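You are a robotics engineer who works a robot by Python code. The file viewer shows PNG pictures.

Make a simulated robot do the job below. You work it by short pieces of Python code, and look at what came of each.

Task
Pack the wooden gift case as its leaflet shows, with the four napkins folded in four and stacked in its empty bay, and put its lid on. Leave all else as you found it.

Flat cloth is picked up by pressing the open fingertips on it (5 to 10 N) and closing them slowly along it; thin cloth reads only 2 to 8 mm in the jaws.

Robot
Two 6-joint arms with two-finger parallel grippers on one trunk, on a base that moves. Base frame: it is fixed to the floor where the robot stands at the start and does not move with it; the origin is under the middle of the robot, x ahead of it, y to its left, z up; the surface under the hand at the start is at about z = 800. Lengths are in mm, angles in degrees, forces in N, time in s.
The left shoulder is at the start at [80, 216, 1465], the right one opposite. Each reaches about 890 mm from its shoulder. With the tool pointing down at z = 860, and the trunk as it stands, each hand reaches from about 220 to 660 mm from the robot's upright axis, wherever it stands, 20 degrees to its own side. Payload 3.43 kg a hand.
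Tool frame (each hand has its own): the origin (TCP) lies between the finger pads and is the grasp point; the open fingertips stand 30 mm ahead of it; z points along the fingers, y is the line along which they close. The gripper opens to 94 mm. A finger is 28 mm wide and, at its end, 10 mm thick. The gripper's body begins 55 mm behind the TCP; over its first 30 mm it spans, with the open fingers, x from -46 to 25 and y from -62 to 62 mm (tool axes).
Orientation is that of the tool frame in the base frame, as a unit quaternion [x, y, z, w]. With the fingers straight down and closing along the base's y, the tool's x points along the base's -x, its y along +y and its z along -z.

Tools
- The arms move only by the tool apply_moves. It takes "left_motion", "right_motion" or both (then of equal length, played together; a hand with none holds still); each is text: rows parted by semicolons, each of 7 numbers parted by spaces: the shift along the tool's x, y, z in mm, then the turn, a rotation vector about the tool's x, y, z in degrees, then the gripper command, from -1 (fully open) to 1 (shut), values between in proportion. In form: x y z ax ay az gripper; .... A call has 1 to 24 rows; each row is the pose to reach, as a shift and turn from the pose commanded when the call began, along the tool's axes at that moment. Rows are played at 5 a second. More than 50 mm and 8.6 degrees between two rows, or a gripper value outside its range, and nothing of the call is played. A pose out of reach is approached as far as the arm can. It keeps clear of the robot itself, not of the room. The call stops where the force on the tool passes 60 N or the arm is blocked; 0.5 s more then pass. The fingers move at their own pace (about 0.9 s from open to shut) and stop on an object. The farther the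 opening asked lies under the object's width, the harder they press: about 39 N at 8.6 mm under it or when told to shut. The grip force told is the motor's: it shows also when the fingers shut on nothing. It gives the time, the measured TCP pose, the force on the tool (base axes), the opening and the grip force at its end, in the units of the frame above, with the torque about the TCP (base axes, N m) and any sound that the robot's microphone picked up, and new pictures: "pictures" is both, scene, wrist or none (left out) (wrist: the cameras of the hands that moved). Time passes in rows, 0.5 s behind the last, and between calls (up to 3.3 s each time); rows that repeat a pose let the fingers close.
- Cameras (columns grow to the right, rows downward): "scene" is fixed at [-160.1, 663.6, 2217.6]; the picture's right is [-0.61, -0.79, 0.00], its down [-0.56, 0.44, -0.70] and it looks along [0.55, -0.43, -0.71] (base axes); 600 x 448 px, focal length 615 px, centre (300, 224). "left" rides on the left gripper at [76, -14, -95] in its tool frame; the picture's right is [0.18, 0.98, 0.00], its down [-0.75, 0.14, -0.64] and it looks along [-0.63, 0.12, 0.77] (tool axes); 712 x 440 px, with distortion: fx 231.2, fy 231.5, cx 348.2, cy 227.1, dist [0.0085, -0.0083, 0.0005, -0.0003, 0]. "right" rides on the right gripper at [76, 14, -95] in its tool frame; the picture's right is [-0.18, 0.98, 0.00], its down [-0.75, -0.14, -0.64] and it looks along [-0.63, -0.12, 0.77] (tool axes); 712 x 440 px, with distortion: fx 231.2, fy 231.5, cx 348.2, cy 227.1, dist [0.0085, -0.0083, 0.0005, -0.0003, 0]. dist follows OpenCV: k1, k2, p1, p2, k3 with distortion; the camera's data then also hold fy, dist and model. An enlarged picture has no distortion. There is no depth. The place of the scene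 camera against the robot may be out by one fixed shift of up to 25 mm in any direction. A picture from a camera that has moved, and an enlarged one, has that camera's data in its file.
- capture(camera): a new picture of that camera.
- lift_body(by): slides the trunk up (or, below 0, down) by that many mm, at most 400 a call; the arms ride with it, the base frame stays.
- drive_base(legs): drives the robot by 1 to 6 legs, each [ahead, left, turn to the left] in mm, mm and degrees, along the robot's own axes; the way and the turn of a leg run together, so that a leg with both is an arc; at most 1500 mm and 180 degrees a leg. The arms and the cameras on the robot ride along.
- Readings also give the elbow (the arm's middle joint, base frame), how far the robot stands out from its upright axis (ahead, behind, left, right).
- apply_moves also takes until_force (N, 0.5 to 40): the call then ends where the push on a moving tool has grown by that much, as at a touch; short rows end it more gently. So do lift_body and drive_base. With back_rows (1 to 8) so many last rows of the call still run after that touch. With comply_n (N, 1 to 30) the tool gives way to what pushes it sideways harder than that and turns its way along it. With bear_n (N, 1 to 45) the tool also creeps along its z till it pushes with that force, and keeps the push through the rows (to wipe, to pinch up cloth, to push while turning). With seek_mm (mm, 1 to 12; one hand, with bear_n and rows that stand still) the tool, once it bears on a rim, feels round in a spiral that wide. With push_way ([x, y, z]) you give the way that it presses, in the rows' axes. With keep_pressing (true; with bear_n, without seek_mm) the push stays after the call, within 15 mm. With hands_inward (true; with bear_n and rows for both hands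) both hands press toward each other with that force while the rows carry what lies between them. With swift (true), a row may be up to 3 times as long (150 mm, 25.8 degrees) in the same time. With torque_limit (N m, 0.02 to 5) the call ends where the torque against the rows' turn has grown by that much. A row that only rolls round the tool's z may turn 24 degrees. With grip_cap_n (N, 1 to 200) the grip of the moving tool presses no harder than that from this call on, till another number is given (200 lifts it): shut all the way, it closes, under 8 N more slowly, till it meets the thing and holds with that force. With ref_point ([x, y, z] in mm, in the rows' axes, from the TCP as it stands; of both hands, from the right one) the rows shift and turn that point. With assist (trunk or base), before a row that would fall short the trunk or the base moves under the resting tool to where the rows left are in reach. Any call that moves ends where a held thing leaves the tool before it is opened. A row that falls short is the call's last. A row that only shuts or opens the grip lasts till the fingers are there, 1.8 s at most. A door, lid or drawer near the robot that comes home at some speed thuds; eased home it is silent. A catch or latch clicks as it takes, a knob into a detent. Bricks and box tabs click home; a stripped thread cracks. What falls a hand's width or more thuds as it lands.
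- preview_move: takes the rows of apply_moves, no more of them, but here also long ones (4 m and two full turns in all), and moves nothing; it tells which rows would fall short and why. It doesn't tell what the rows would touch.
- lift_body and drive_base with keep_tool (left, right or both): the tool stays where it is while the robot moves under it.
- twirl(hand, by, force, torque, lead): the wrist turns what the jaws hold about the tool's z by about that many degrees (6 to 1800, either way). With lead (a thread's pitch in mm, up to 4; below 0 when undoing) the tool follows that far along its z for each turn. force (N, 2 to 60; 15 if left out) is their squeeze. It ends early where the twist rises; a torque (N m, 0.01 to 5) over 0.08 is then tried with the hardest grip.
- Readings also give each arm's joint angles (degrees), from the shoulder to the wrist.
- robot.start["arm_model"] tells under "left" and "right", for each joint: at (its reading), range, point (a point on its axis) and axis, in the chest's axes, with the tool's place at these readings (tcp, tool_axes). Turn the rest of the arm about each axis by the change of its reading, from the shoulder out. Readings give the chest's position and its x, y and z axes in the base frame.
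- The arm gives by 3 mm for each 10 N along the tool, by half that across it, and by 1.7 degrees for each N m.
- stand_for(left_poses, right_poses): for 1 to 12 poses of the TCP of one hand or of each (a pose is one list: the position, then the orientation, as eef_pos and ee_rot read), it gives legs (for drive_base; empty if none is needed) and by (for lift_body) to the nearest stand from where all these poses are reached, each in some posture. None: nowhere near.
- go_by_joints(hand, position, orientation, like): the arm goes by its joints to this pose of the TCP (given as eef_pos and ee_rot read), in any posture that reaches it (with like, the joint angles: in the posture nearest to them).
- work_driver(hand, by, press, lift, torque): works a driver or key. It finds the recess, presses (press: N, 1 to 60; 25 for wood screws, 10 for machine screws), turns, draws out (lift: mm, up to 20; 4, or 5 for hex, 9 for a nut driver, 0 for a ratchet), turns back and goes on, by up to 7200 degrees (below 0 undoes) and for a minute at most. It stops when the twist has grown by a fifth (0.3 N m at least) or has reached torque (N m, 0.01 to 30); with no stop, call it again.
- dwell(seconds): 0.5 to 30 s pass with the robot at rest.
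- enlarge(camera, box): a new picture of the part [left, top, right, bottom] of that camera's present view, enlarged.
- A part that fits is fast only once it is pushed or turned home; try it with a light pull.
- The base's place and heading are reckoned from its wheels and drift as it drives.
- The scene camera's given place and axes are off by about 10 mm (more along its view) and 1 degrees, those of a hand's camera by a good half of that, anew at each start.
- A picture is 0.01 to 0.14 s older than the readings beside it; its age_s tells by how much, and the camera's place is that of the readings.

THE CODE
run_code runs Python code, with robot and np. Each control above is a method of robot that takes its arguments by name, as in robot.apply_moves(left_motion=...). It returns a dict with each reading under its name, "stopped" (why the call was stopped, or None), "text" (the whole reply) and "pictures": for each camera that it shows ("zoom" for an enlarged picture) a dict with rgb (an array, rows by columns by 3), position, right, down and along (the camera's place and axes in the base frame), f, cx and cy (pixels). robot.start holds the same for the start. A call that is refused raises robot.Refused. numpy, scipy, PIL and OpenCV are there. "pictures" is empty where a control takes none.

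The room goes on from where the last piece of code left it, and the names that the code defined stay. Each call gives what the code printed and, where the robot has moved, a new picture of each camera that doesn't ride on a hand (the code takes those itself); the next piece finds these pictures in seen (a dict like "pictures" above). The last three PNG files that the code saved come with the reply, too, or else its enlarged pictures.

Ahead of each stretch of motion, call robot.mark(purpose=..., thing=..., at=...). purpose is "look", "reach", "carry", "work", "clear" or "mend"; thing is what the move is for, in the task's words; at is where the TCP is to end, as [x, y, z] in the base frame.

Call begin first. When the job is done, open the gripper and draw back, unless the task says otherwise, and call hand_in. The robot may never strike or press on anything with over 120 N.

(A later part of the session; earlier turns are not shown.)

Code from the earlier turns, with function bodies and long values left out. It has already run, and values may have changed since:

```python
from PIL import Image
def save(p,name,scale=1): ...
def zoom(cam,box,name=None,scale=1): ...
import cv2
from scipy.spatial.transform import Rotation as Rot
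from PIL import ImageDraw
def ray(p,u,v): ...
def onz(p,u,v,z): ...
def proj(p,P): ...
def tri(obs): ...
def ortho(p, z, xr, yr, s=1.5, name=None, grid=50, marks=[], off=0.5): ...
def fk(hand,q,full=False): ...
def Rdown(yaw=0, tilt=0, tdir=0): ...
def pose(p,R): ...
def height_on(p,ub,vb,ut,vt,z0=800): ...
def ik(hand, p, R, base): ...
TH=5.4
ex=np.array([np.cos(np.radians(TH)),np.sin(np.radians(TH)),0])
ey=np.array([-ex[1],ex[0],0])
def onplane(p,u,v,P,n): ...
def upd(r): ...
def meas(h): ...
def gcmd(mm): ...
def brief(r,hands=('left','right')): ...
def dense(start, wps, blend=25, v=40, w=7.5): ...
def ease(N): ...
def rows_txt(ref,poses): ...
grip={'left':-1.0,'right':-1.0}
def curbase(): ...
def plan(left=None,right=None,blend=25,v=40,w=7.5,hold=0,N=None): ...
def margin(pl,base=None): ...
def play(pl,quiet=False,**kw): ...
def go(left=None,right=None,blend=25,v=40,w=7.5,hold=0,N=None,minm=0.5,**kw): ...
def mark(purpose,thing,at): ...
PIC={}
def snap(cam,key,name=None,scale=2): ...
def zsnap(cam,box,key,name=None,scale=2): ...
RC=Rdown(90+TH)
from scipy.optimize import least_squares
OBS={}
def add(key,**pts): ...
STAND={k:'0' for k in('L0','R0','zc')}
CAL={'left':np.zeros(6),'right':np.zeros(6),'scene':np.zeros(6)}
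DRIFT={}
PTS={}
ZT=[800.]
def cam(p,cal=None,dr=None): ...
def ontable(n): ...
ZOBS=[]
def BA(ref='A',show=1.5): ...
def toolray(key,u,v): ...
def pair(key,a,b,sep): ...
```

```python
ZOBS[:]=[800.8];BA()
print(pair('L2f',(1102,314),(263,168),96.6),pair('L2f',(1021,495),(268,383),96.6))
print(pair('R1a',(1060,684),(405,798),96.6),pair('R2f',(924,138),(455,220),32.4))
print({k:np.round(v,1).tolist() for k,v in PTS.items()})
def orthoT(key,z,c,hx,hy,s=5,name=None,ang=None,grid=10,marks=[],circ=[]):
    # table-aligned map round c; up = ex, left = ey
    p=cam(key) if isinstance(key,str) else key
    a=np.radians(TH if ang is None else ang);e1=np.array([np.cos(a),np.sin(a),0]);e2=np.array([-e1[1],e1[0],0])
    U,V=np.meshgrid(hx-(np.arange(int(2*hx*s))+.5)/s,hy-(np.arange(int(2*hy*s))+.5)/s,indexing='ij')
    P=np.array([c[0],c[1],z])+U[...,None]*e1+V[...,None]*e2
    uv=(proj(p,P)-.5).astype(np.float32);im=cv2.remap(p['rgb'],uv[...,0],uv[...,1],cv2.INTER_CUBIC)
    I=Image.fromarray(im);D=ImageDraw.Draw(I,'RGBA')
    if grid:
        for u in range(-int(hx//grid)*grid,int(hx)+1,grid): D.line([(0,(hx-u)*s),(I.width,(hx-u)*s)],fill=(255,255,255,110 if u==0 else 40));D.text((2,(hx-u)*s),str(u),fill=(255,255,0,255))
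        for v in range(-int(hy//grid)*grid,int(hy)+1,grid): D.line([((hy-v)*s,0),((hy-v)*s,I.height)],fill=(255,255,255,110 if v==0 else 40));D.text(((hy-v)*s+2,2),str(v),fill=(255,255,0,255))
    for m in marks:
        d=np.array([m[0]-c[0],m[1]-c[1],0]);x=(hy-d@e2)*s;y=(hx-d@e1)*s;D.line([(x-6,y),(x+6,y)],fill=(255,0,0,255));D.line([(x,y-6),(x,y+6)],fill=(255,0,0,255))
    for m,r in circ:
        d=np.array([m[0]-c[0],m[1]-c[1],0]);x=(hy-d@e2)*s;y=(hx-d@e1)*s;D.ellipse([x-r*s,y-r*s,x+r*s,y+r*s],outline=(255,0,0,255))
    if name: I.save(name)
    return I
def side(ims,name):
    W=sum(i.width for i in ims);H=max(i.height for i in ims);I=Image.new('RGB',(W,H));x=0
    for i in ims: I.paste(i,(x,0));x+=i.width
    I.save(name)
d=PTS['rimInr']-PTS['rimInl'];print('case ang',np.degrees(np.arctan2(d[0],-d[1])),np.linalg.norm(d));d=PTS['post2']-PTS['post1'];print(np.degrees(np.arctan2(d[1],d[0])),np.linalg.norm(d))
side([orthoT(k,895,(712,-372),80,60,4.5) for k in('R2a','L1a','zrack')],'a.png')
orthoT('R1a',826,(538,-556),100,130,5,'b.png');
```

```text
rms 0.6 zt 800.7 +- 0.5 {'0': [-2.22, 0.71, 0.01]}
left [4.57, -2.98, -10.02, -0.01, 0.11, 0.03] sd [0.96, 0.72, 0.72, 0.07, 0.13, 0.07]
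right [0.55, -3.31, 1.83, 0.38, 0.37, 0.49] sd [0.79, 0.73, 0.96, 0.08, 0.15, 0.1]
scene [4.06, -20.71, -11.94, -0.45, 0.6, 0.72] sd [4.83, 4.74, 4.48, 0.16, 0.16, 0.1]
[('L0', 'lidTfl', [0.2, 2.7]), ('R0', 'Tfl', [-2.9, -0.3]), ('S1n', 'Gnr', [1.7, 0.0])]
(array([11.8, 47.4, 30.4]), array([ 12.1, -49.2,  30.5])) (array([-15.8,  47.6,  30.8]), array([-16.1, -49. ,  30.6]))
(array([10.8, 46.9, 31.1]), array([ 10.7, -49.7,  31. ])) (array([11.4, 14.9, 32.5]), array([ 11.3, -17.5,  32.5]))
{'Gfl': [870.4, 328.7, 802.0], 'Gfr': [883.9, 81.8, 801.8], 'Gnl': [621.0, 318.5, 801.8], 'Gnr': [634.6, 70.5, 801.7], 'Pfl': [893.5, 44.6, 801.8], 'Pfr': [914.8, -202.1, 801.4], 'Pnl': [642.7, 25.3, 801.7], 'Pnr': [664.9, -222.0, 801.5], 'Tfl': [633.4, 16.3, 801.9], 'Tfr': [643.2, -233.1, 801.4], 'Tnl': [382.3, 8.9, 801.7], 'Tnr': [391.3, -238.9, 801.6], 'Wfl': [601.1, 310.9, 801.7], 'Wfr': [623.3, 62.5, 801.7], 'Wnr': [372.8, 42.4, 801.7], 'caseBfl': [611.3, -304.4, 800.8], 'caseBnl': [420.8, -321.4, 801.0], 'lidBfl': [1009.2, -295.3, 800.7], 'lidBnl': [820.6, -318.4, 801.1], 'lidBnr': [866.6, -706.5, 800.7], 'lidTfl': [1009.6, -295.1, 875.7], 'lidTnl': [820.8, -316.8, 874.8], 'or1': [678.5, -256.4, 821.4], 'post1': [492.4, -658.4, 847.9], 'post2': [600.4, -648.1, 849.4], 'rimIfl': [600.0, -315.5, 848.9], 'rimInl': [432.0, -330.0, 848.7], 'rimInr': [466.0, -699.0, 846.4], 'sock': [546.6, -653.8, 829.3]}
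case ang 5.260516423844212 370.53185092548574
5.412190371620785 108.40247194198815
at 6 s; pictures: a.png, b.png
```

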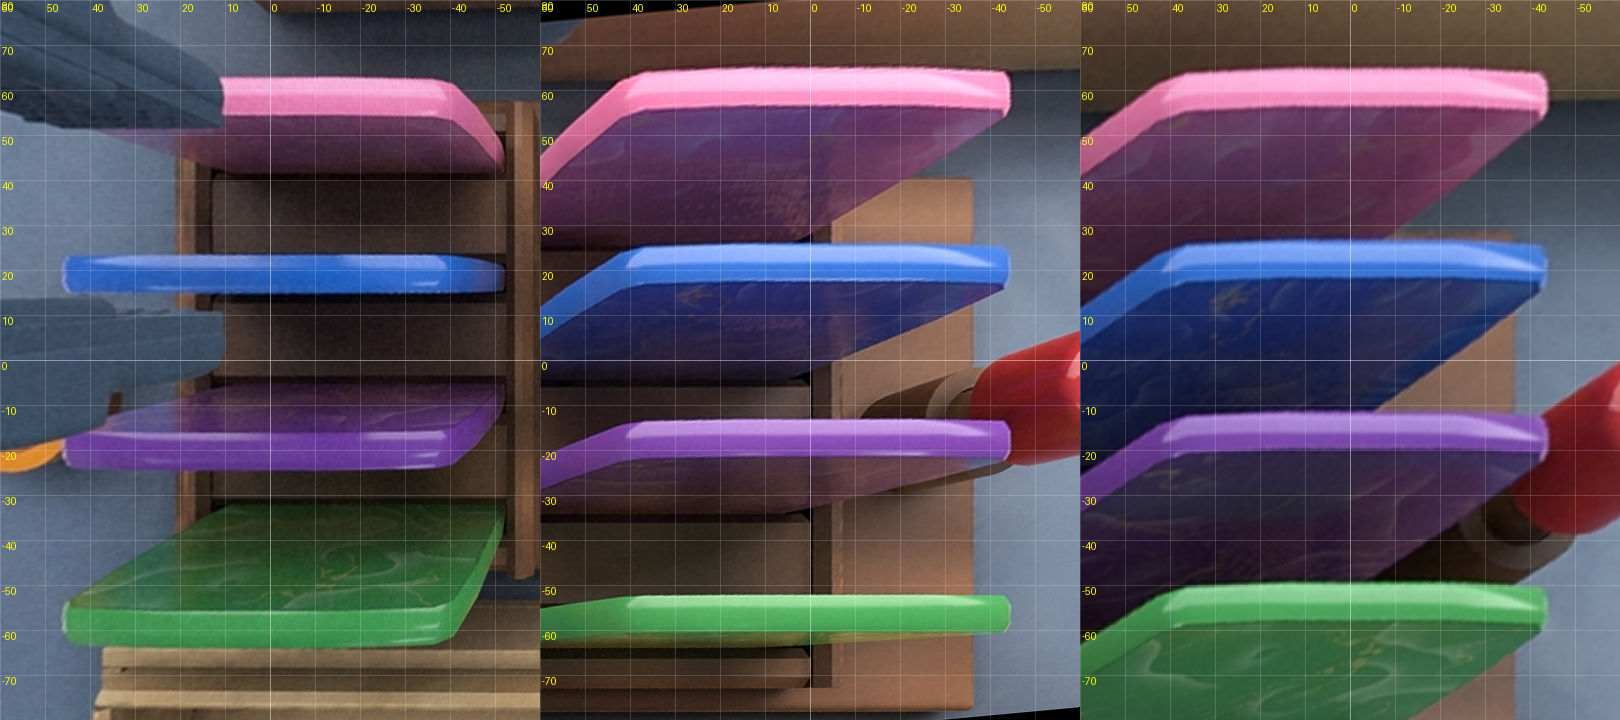

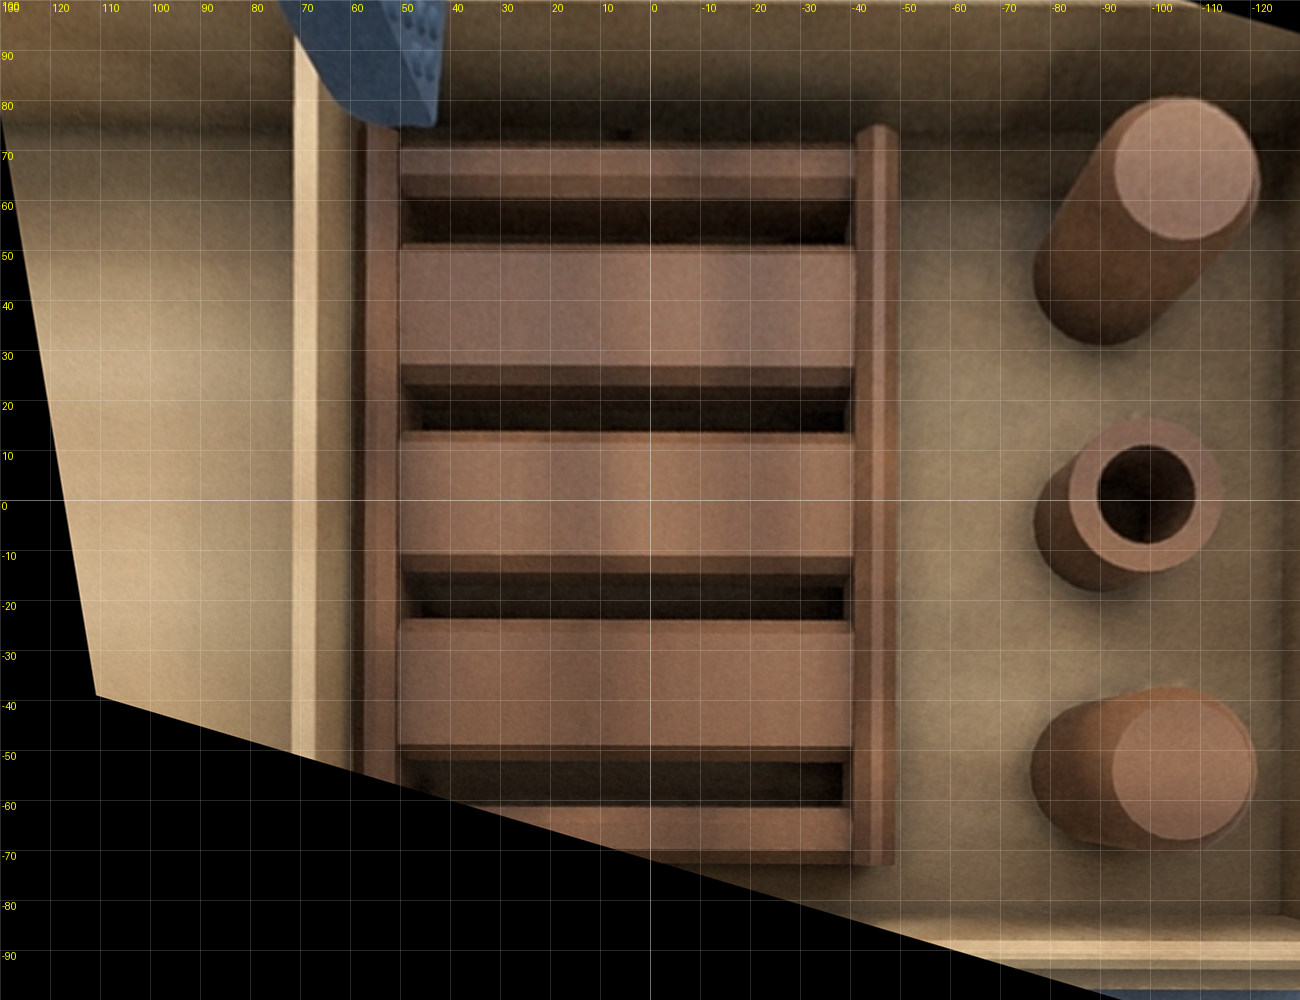

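```python
FING=[('L2f',(1102,314),(14,48.3,30)),('L2f',(263,168),(14,-48.3,30)),('L2f',(1021,495),(-14,48.3,30)),('L2f',(268,383),(-14,-48.3,30)),
      ('R1a',(1060,684),(14,48.3,30)),('R1a',(405,798),(14,-48.3,30)),('R1a',(1055,858),(-14,48.3,30)),('R2f',(924,138),(14,16.2,30)),('R2f',(455,220),(14,-16.2,30)),('R2f',(545,520),(-14,-16.2,30)),
      ('zc',(830,238),(14,-48.3,30)),('zc',(895,383),(-14,-48.3,30))]
def BA(ref='A',show=1.5):
    keys=sorted({k for k,n in OBS});names=sorted({n for k,n in OBS})
    names=[n for n in names if sum(1 for k,m in OBS if m==n)>=2 or ontable(n) is not None]
    stands=sorted({STAND[k] for k in keys if 'hand' in PIC[k]}-{ref});DRIFT.pop(ref,None)
    X0=[]
    for n in names:
        ob=[(cam(k),*OBS[(k,m)]) for k,m in OBS if m==n]
        X0.append(onz(*ob[0],ZT[0]) if ontable(n) is not None else tri(ob)[0])
    x0=np.r_[CAL['left'],CAL['right'],CAL['scene'],ZT[0],np.concatenate([DRIFT.get(s,np.zeros(3)) for s in stands]) if stands else [],np.ravel(X0)]
    idx={k:[(names.index(n),OBS[(k,n)]) for kk,n in OBS if kk==k and n in names] for k in keys};idx={k:v for k,v in idx.items() if v}
    o=19+3*len(stands)
    def f(x,det=False):
        cal={'left':x[:6],'right':x[6:12],'scene':x[12:18]};X=x[o:].reshape(-1,3);res=[];d=[]
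        for k,l in idx.items():
            p=PIC[k];h=p.get('hand','scene');s=STAND[k]
            dr=x[19+3*stands.index(s):22+3*stands.index(s)] if h!='scene' and s!=ref else None
            q=cam(p,cal[h],dr);P=X[[i for i,_ in l]];e=proj(q,P)-np.array([uv for _,uv in l])
            depth=(P-q['position'])@q['along'];mm=depth/q['f']
            sig=np.hypot(0.6,0.35/mm);res.append((e/sig[:,None]).ravel())
            if det: d+=[(k,names[i],np.round(ee*m,1).tolist()) for (i,_),ee,m in zip(l,e,mm) if np.linalg.norm(ee*m)>show]
        for k,uv,P in FING:
            p=PIC[k];q=cam(p,cal[p['hand']]);t,R=p['tcp'];Pw=t+R.apply(P);e=(proj(q,Pw)-np.array(uv)/2)*((Pw-q['position'])@q['along'])/q['f'];res.append(e/0.8)
            if det and np.linalg.norm(e)>show: d.append((k,P,np.round(e,1).tolist()))
        for i,n in enumerate(names):
            if ontable(n) is not None: res.append([(X[i,2]-x[18]-ontable(n))/0.5])
        res+=[x[:3]/5,x[3:6]/.5,x[6:9]/5,x[9:12]/.5,x[12:15]/15,x[15:18]/1,[(x[18]-800)/10]]+[[(x[18]-z)/0.5] for z in ZOBS]
        for j in range(len(stands)): res.append(x[19+3*j:22+3*j]/[5,5,.5])
        return d if det else np.concatenate(res)
    s=least_squares(f,x0,loss='soft_l1',f_scale=1.5);x=s.x
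    sd=np.sqrt(np.diag(np.linalg.pinv(s.jac.T@s.jac)))
    CAL.update(left=x[:6],right=x[6:12],scene=x[12:18]);ZT[0]=x[18]
    for j,st in enumerate(stands): DRIFT[st]=x[19+3*j:22+3*j]
    for n,P in zip(names,x[o:].reshape(-1,3)): PTS[n]=P
    print('rms',round(float(np.sqrt(np.mean(f(x)**2))),2),'zt',round(x[18],1),'+-',round(sd[18],1),{k:np.round(v,2).tolist() for k,v in DRIFT.items()})
    for i,h in enumerate(('left','right','scene')): print(h,np.round(CAL[h],2).tolist(),'sd',np.round(sd[6*i:6*i+6],2).tolist())
    print(f(x,True))
ZOBS[:]=[];BA()
print({k:np.round(PTS[k],1).tolist() for k in('post1','post2','sock','or1','rimInl','rimInr','rimIfl')})
side([orthoT(k,898,(712,-372),80,60,4.5) for k in('R2a','L1a','zrack')],'a.png')
orthoT('R1a',826,(538,-551),100,130,5,'b.png');
```

```text
rms 0.66 zt 799.9 +- 0.8 {'0': [-2.26, 0.47, 0.1]}
left [6.08, -2.61, -9.41, -0.01, -0.01, 0.0] sd [0.65, 0.45, 0.76, 0.06, 0.1, 0.06]
right [2.24, -2.43, 2.59, 0.48, 0.18, 0.52] sd [0.58, 0.46, 0.74, 0.07, 0.13, 0.08]
scene [-0.78, -20.24, -11.97, -0.44, 0.5, 0.76] sd [4.51, 4.75, 4.28, 0.16, 0.16, 0.1]
[('L0', 'lidTfl', [-0.3, 2.1]), ('R0', 'Tfl', [-3.1, -0.5]), ('S1n', 'Gnr', [1.8, 0.1]), ('R1a', (14, 48.3, 30), [1.4, -1.2]), ('R1a', (-14, 48.3, 30), [0.9, -2.3]), ('R2f', (-14, -16.2, 30), [0.3, 1.7])]
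{'post1': [491.3, -657.3, 849.0], 'post2': [598.9, -647.4, 850.0], 'sock': [545.1, -652.8, 830.6], 'or1': [677.7, -256.2, 820.8], 'rimInl': [431.3, -330.5, 847.8], 'rimInr': [465.0, -697.6, 847.5], 'rimIfl': [599.3, -316.0, 847.8]}
at 6 s; pictures: a.png, b.png
```

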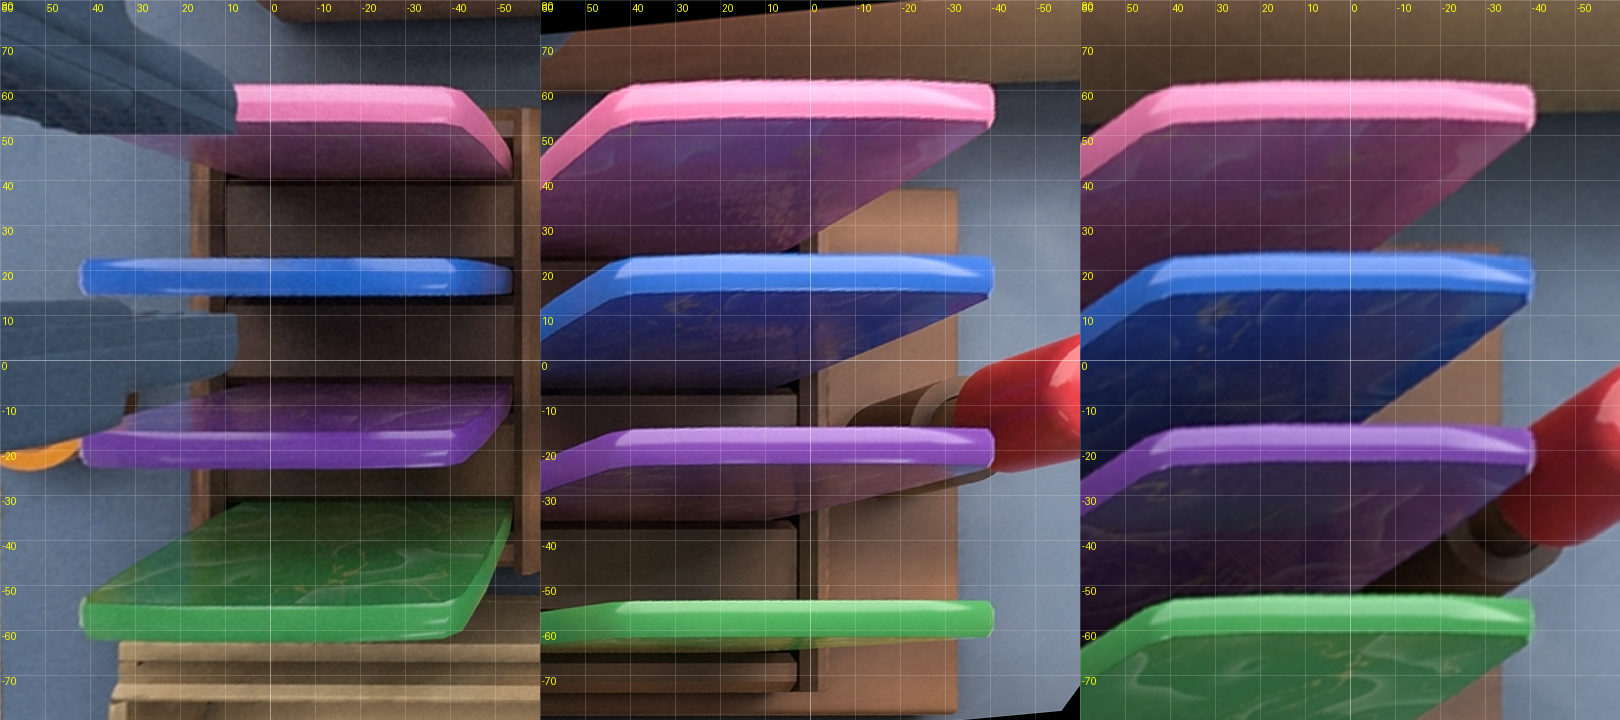

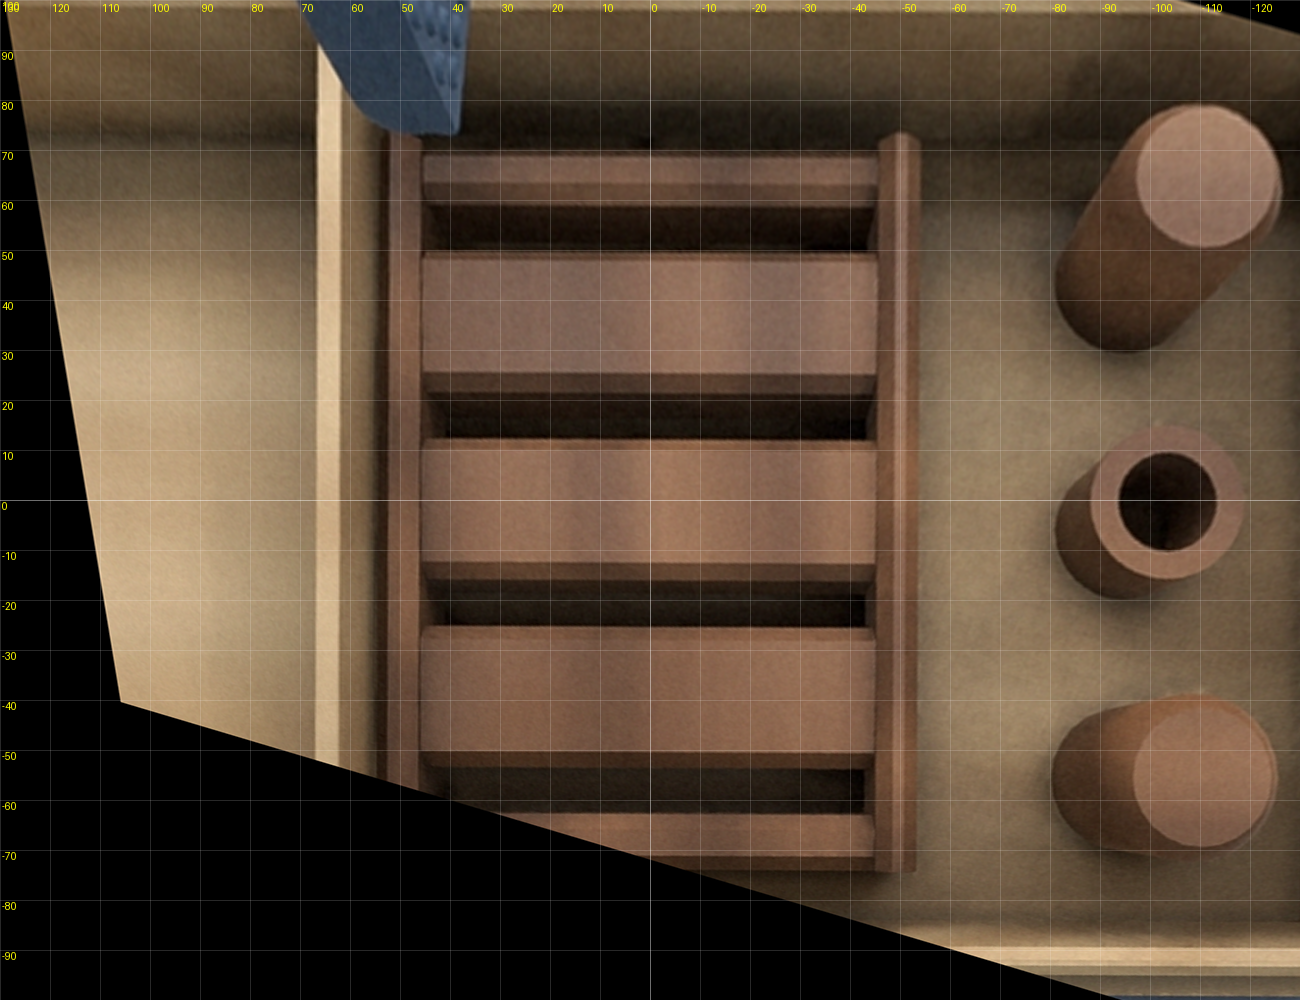

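```python
def rackp(i,z): return np.array([712,-372,z])+ex*(-0.3+38*(i-1.5))+ey*0.5
def slotp(i,z): return np.array([538,-551,z])+ex*(-1.0+38*(i-1.5))+ey*0.5
def shut(h,g=1.0,n=1,**kw):
    r=upd(robot.apply_moves(**{h+'_motion':'; '.join([f'0 0 0 0 0 0 {g:.3f}']*n)},**kw));grip[h]=g;brief(r,[h]);return r
mark('reach','blue coaster',rackp(2,896))
r=go(right=[(rackp(2,935),RC,gcmd(25)),(rackp(2,896),RC,gcmd(25))],v=20,blend=10)
r=shut('right')
zsnap('right',[190,0,530,300],'R3a','a.png');
```

```text
t=7.1 stopped=None base=[188.0, -254.8, -0.1] chest=[ 189.1 -253.2 1464.9]
 right: p=[ 730.7 -370.3  896.2] yaw=95.4 z=[-0.0, 0.003, -1.0] F=[ 0.8  0.5 -2.1] M=[-0.1, -0.07, 0.69] open=25.1 grip=0.1 q=[-12.   19.2   0.   71.5   0.2 -90.6 -83.5]
 | right joints allow a turn about the tool's z of: [250.0, -80.0]
t=7.9 stopped=None base=[188.0, -254.8, -0.1] chest=[ 189.2 -253.1 1464.9]
 right: p=[ 731.1 -370.   895.9] yaw=95.4 z=[-0.004, -0.004, -1.0] F=[ 0.3  0.6 -1.3] M=[-0.19, -0.15, 0.58] open=11.5 grip=38.8 q=[-12.2  19.5   0.   71.   -0.2 -90.7 -83.3]
 | right joints allow a turn about the tool's z of: [250.0, -80.0]
at 8 s; pictures: scene, a.png
```

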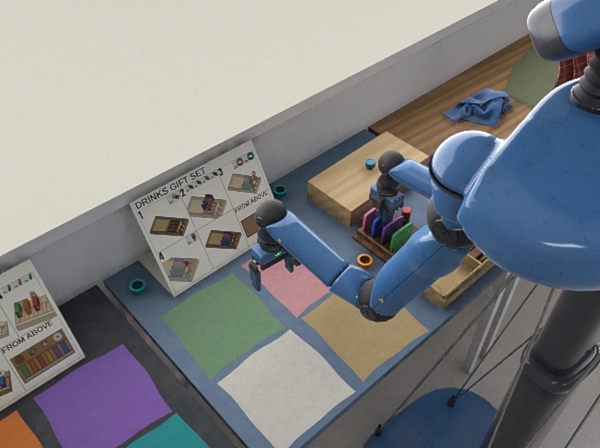

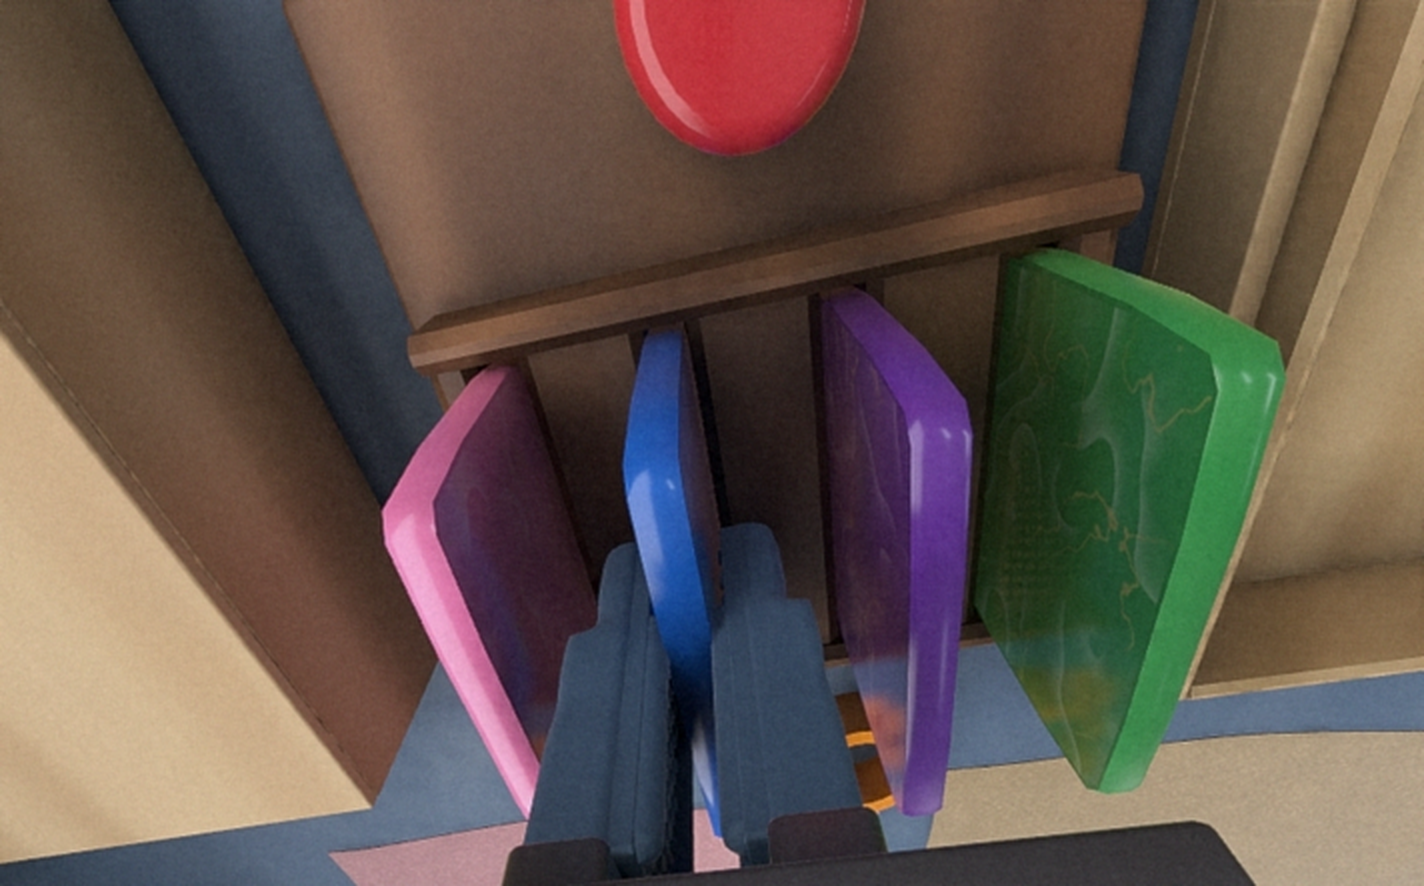

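```python
def carry_coaster(i,j,zh=930):
    a=rackp(i,0);b=slotp(j,0);d=(b-a)/np.linalg.norm(b-a)
    m=a+(b-a)*0.55
    return go(right=[(rackp(i,925),RC,1,15),(rackp(i,996),RC,1,35),(m+[0,0,990],RC,1),(b+[0,0,968],RC,1),(slotp(j,zh),RC,1,20)],blend=18,minm=0.2)
mark('carry','blue coaster',slotp(0,891))
r=carry_coaster(2,0)
snap('right','R4','a.png');zsnap('right',[190,0,530,300],'R4a','b.png');
```

```text
t=11.3 stopped=None base=[188.0, -254.8, -0.1] chest=[ 189.2 -253.2 1464.9]
 right: p=[ 479.1 -555.7  929.2] yaw=95.5 z=[-0.0, 0.003, -1.0] F=[ 0.8 -0.5 -3.2] M=[0.18, 0.0, 0.34] open=11.5 grip=39.1 q=[  22.5  -20.4    0.   121.     0.1 -100.6 -118. ]
 | right joints allow a turn about the tool's z of: [290.0, -50.0]
at 11 s; pictures: scene, a.png, b.png
```

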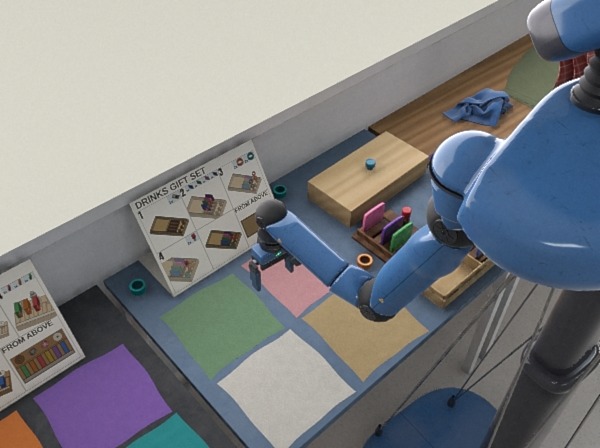

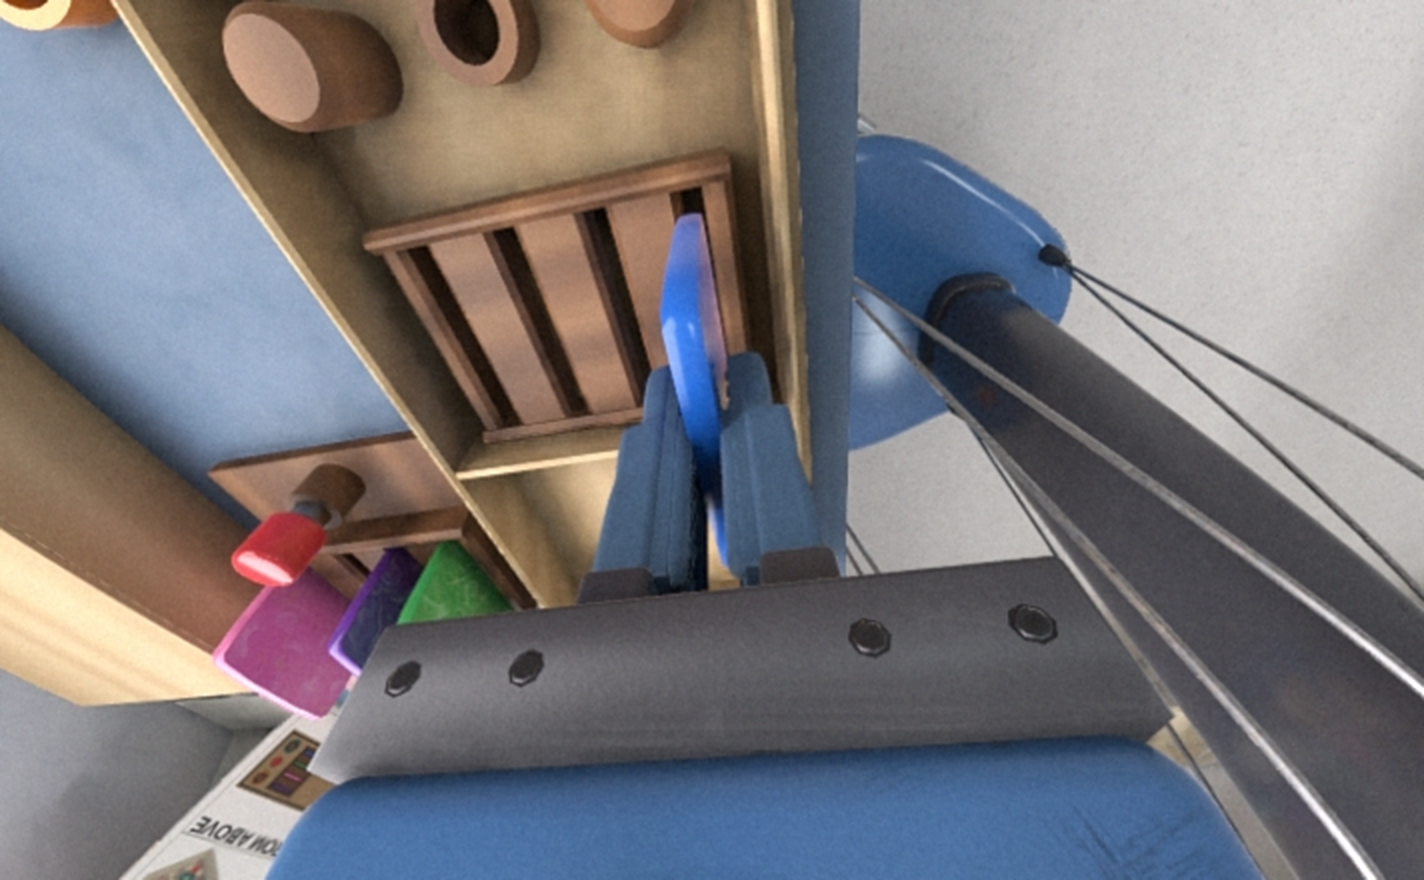

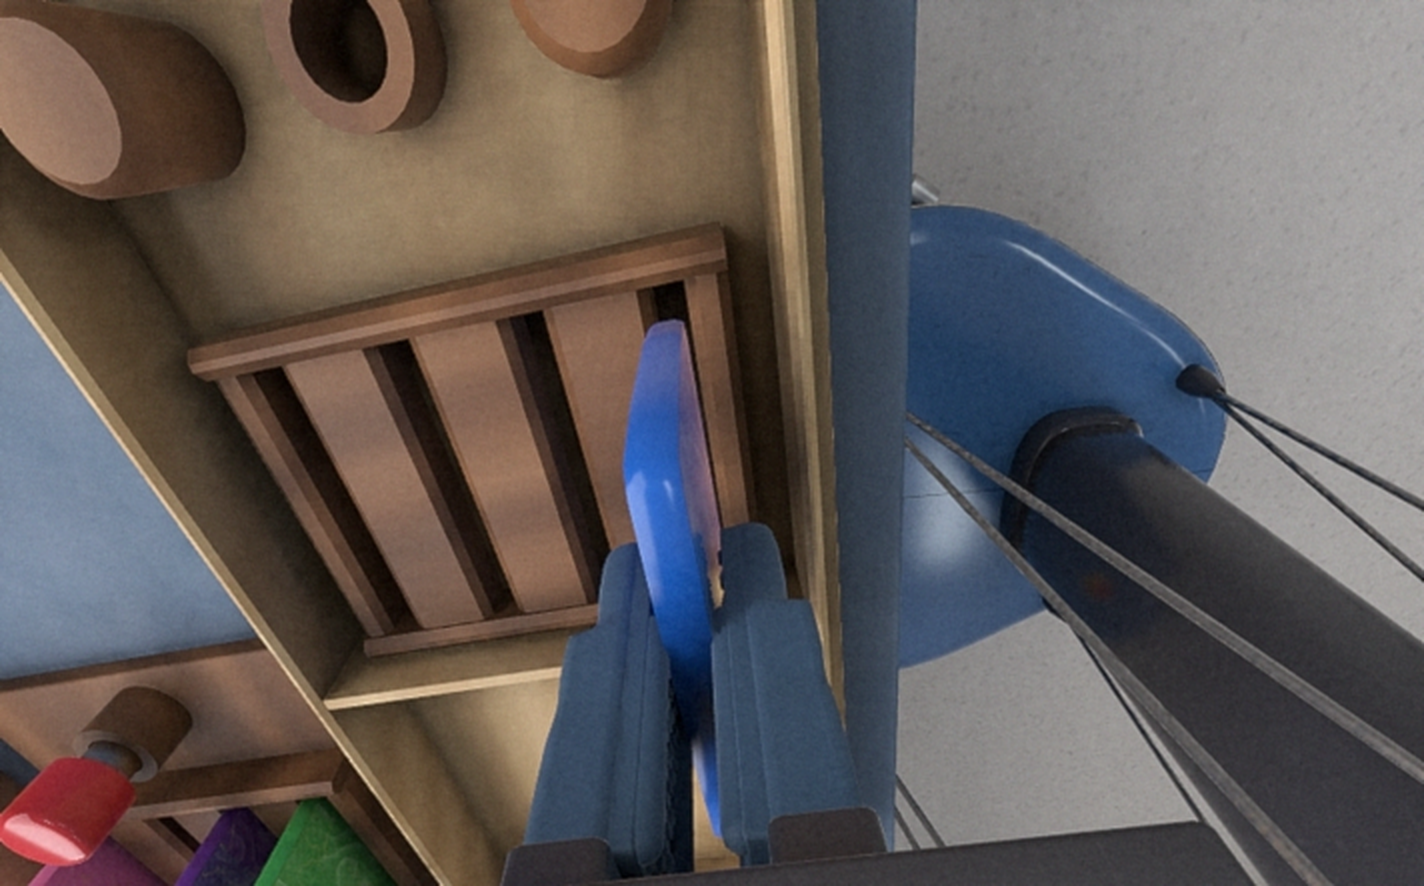

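```python
STAND['R4']=STAND['R4a']=STAND['R3a']='A'
side([orthoT('R4a',825,(538,-551),90,70,5),orthoT('R1a',825,(538,-551),90,70,5)],'a.png')
t,R=meas('right');print(t,slotp(0,930))
q=cam('R4a');print('coaster bottom end',onz(q,667/2,322/2,t[2]-80)-t, 'top end',onz(q,655/2,470/2,t[2]-2)-t)
```

```text
[ 479.1 -555.7  929.2] [ 480.2 -556.   930. ]
coaster bottom end [  3.8 -41.9 -80. ] top end [  4.3 -40.1  -2. ]
at 11 s; pictures: a.png
```

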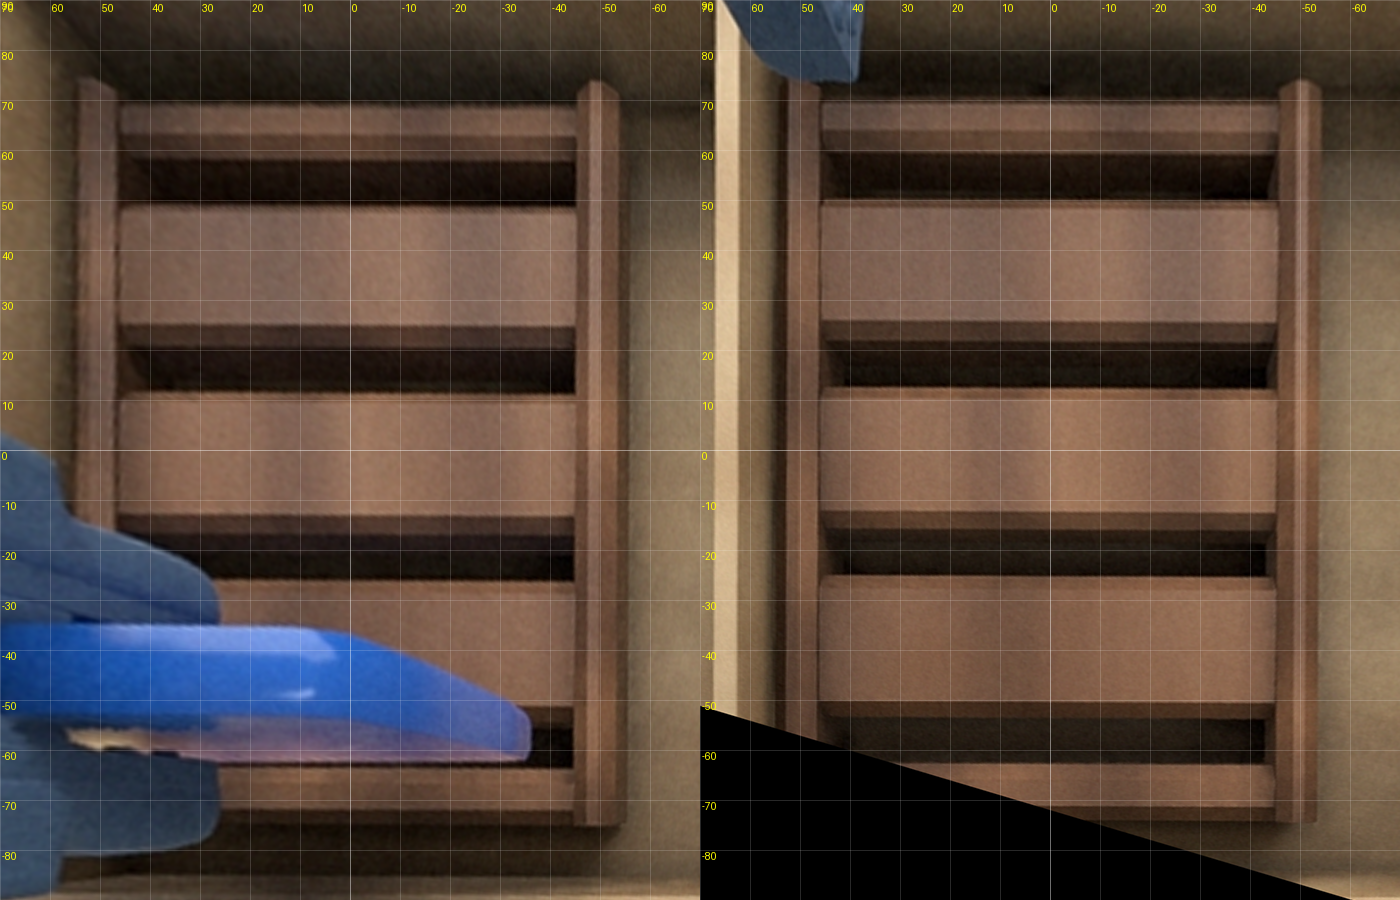

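```python
r=go(right=[(slotp(0,889)-0.4*ex,RC,1)],v=6,until_force=7)
```

```text
t=13.9 stopped=stopped in row 8 (right hand): the force on the tool changed by as much as was asked; the commanded pose now lies on the row's line, as far along as the tool got base=[188.0, -254.8, -0.1] chest=[ 189.  -253.1 1464.9]
 right: p=[ 480.  -555.8  890.1] yaw=95.4 z=[-0.0, 0.003, -1.0] F=[-1.3 -0.7  1.9] M=[-0.18, -0.06, -0.13] open=11.5 grip=38.6 q=[  22.4  -20.3    0.   113.9    0.1  -93.6 -117.9]
 | right joints allow a turn about the tool's z of: [290.0, -50.0] | stopped in row 8 (right hand): the force on the tool changed by as much as was asked; the commanded pose now lies on the row's line, as far along as the tool got
at 14 s; pictures: scene
```

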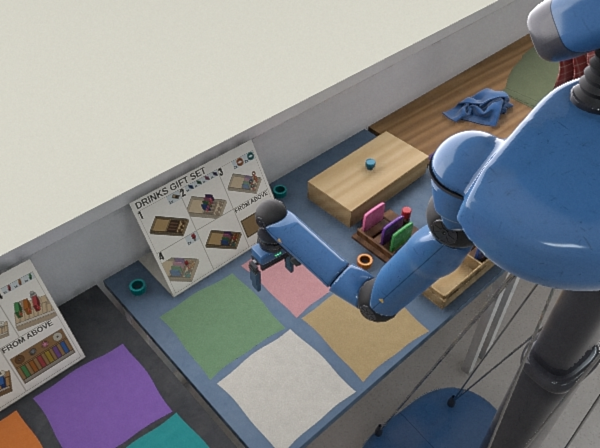

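```python
def next_coaster(j,i,name):
    mark('clear',name[0],slotp(j,945));shut('right',gcmd(25))
    mark('reach',name[1],rackp(i,896))
    g=gcmd(25)
    r=go(right=[(slotp(j,950),RC,g,30),(rackp(i,955),RC,g),(rackp(i,896),RC,g,20)],blend=20)
    return r
r=next_coaster(0,0,('blue coaster','green coaster'))
zsnap('right',[190,0,530,300],'R5a','a.png');STAND['R5a']='A'
```

```text
t=14.4 stopped=None base=[188.0, -254.8, -0.1] chest=[ 189.2 -253.2 1464.9]
 right: p=[ 480.2 -555.7  889.7] yaw=94.9 z=[0.0, -0.0, -1.0] F=[-1.   0.3  0.9] M=[-0.22, -0.1, -0.07] open=24.6 grip=0.1 q=[  22.4  -20.3    0.   113.8    0.   -93.6 -117.3]
 | right joints allow a turn about the tool's z of: [290.0, -50.0]
t=17.6 stopped=None base=[188.0, -254.8, -0.1] chest=[ 189.4 -253.  1464.9]
 right: p=[ 654.4 -375.9  897.1] yaw=95.4 z=[-0.001, 0.001, -1.0] F=[-0.9  0.9  1.3] M=[-0.2, -0.12, -0.01] open=24.6 grip=0.0 q=[-13.5   6.3   0.   89.2   0.1 -95.5 -81.9]
 | right joints allow a turn about the tool's z of: [250.0, -90.0]
at 18 s; pictures: scene, a.png
```

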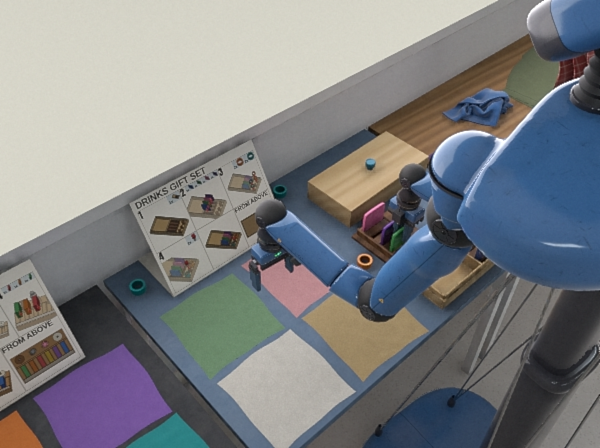

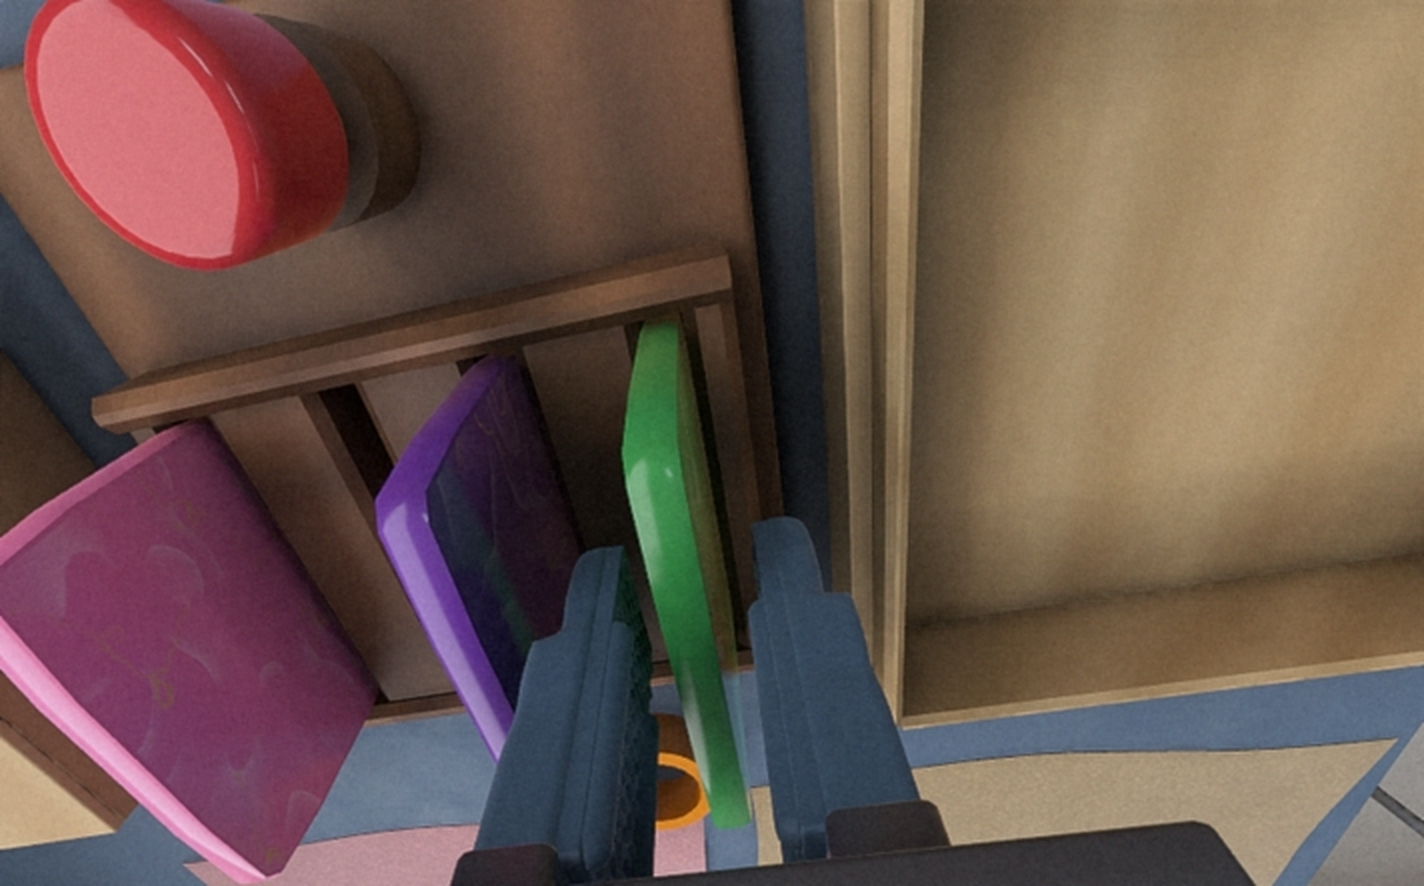

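```python
r=shut('right')
mark('carry','green coaster',slotp(1,891))
r=go(right=[(rackp(0,925),RC,1,15),(rackp(0,962),RC,1,35),(slotp(1,962),RC,1),(slotp(1,922)-0.4*ex,RC,1,20)],blend=15)
zsnap('right',[190,0,530,300],'R6a','a.png');STAND['R6a']='A'
```

```text
t=18.3 stopped=None base=[188.0, -254.8, -0.1] chest=[ 189.2 -253.1 1464.9]
 right: p=[ 654.4 -376.   896.6] yaw=95.4 z=[-0.001, 0.001, -1.0] F=[-0.5 -0.2  0.3] M=[-0.03, -0.21, -0.08] open=11.5 grip=39.0 q=[-13.5   6.4   0.   89.    0.1 -95.4 -81.9]
 | right joints allow a turn about the tool's z of: [250.0, -90.0]
t=21.2 stopped=None base=[188.0, -254.8, -0.1] chest=[ 188.9 -253.3 1464.9]
 right: p=[ 517.1 -552.5  921.4] yaw=95.4 z=[0.004, -0.001, -1.0] F=[0.1 0.8 0. ] M=[-0.04, 0.22, -0.07] open=11.5 grip=39.6 q=[  18.6  -15.     0.   115.5    0.  -100.1 -114. ]
 | right joints allow a turn about the tool's z of: [280.0, -50.0]
at 21 s; pictures: scene, a.png
```

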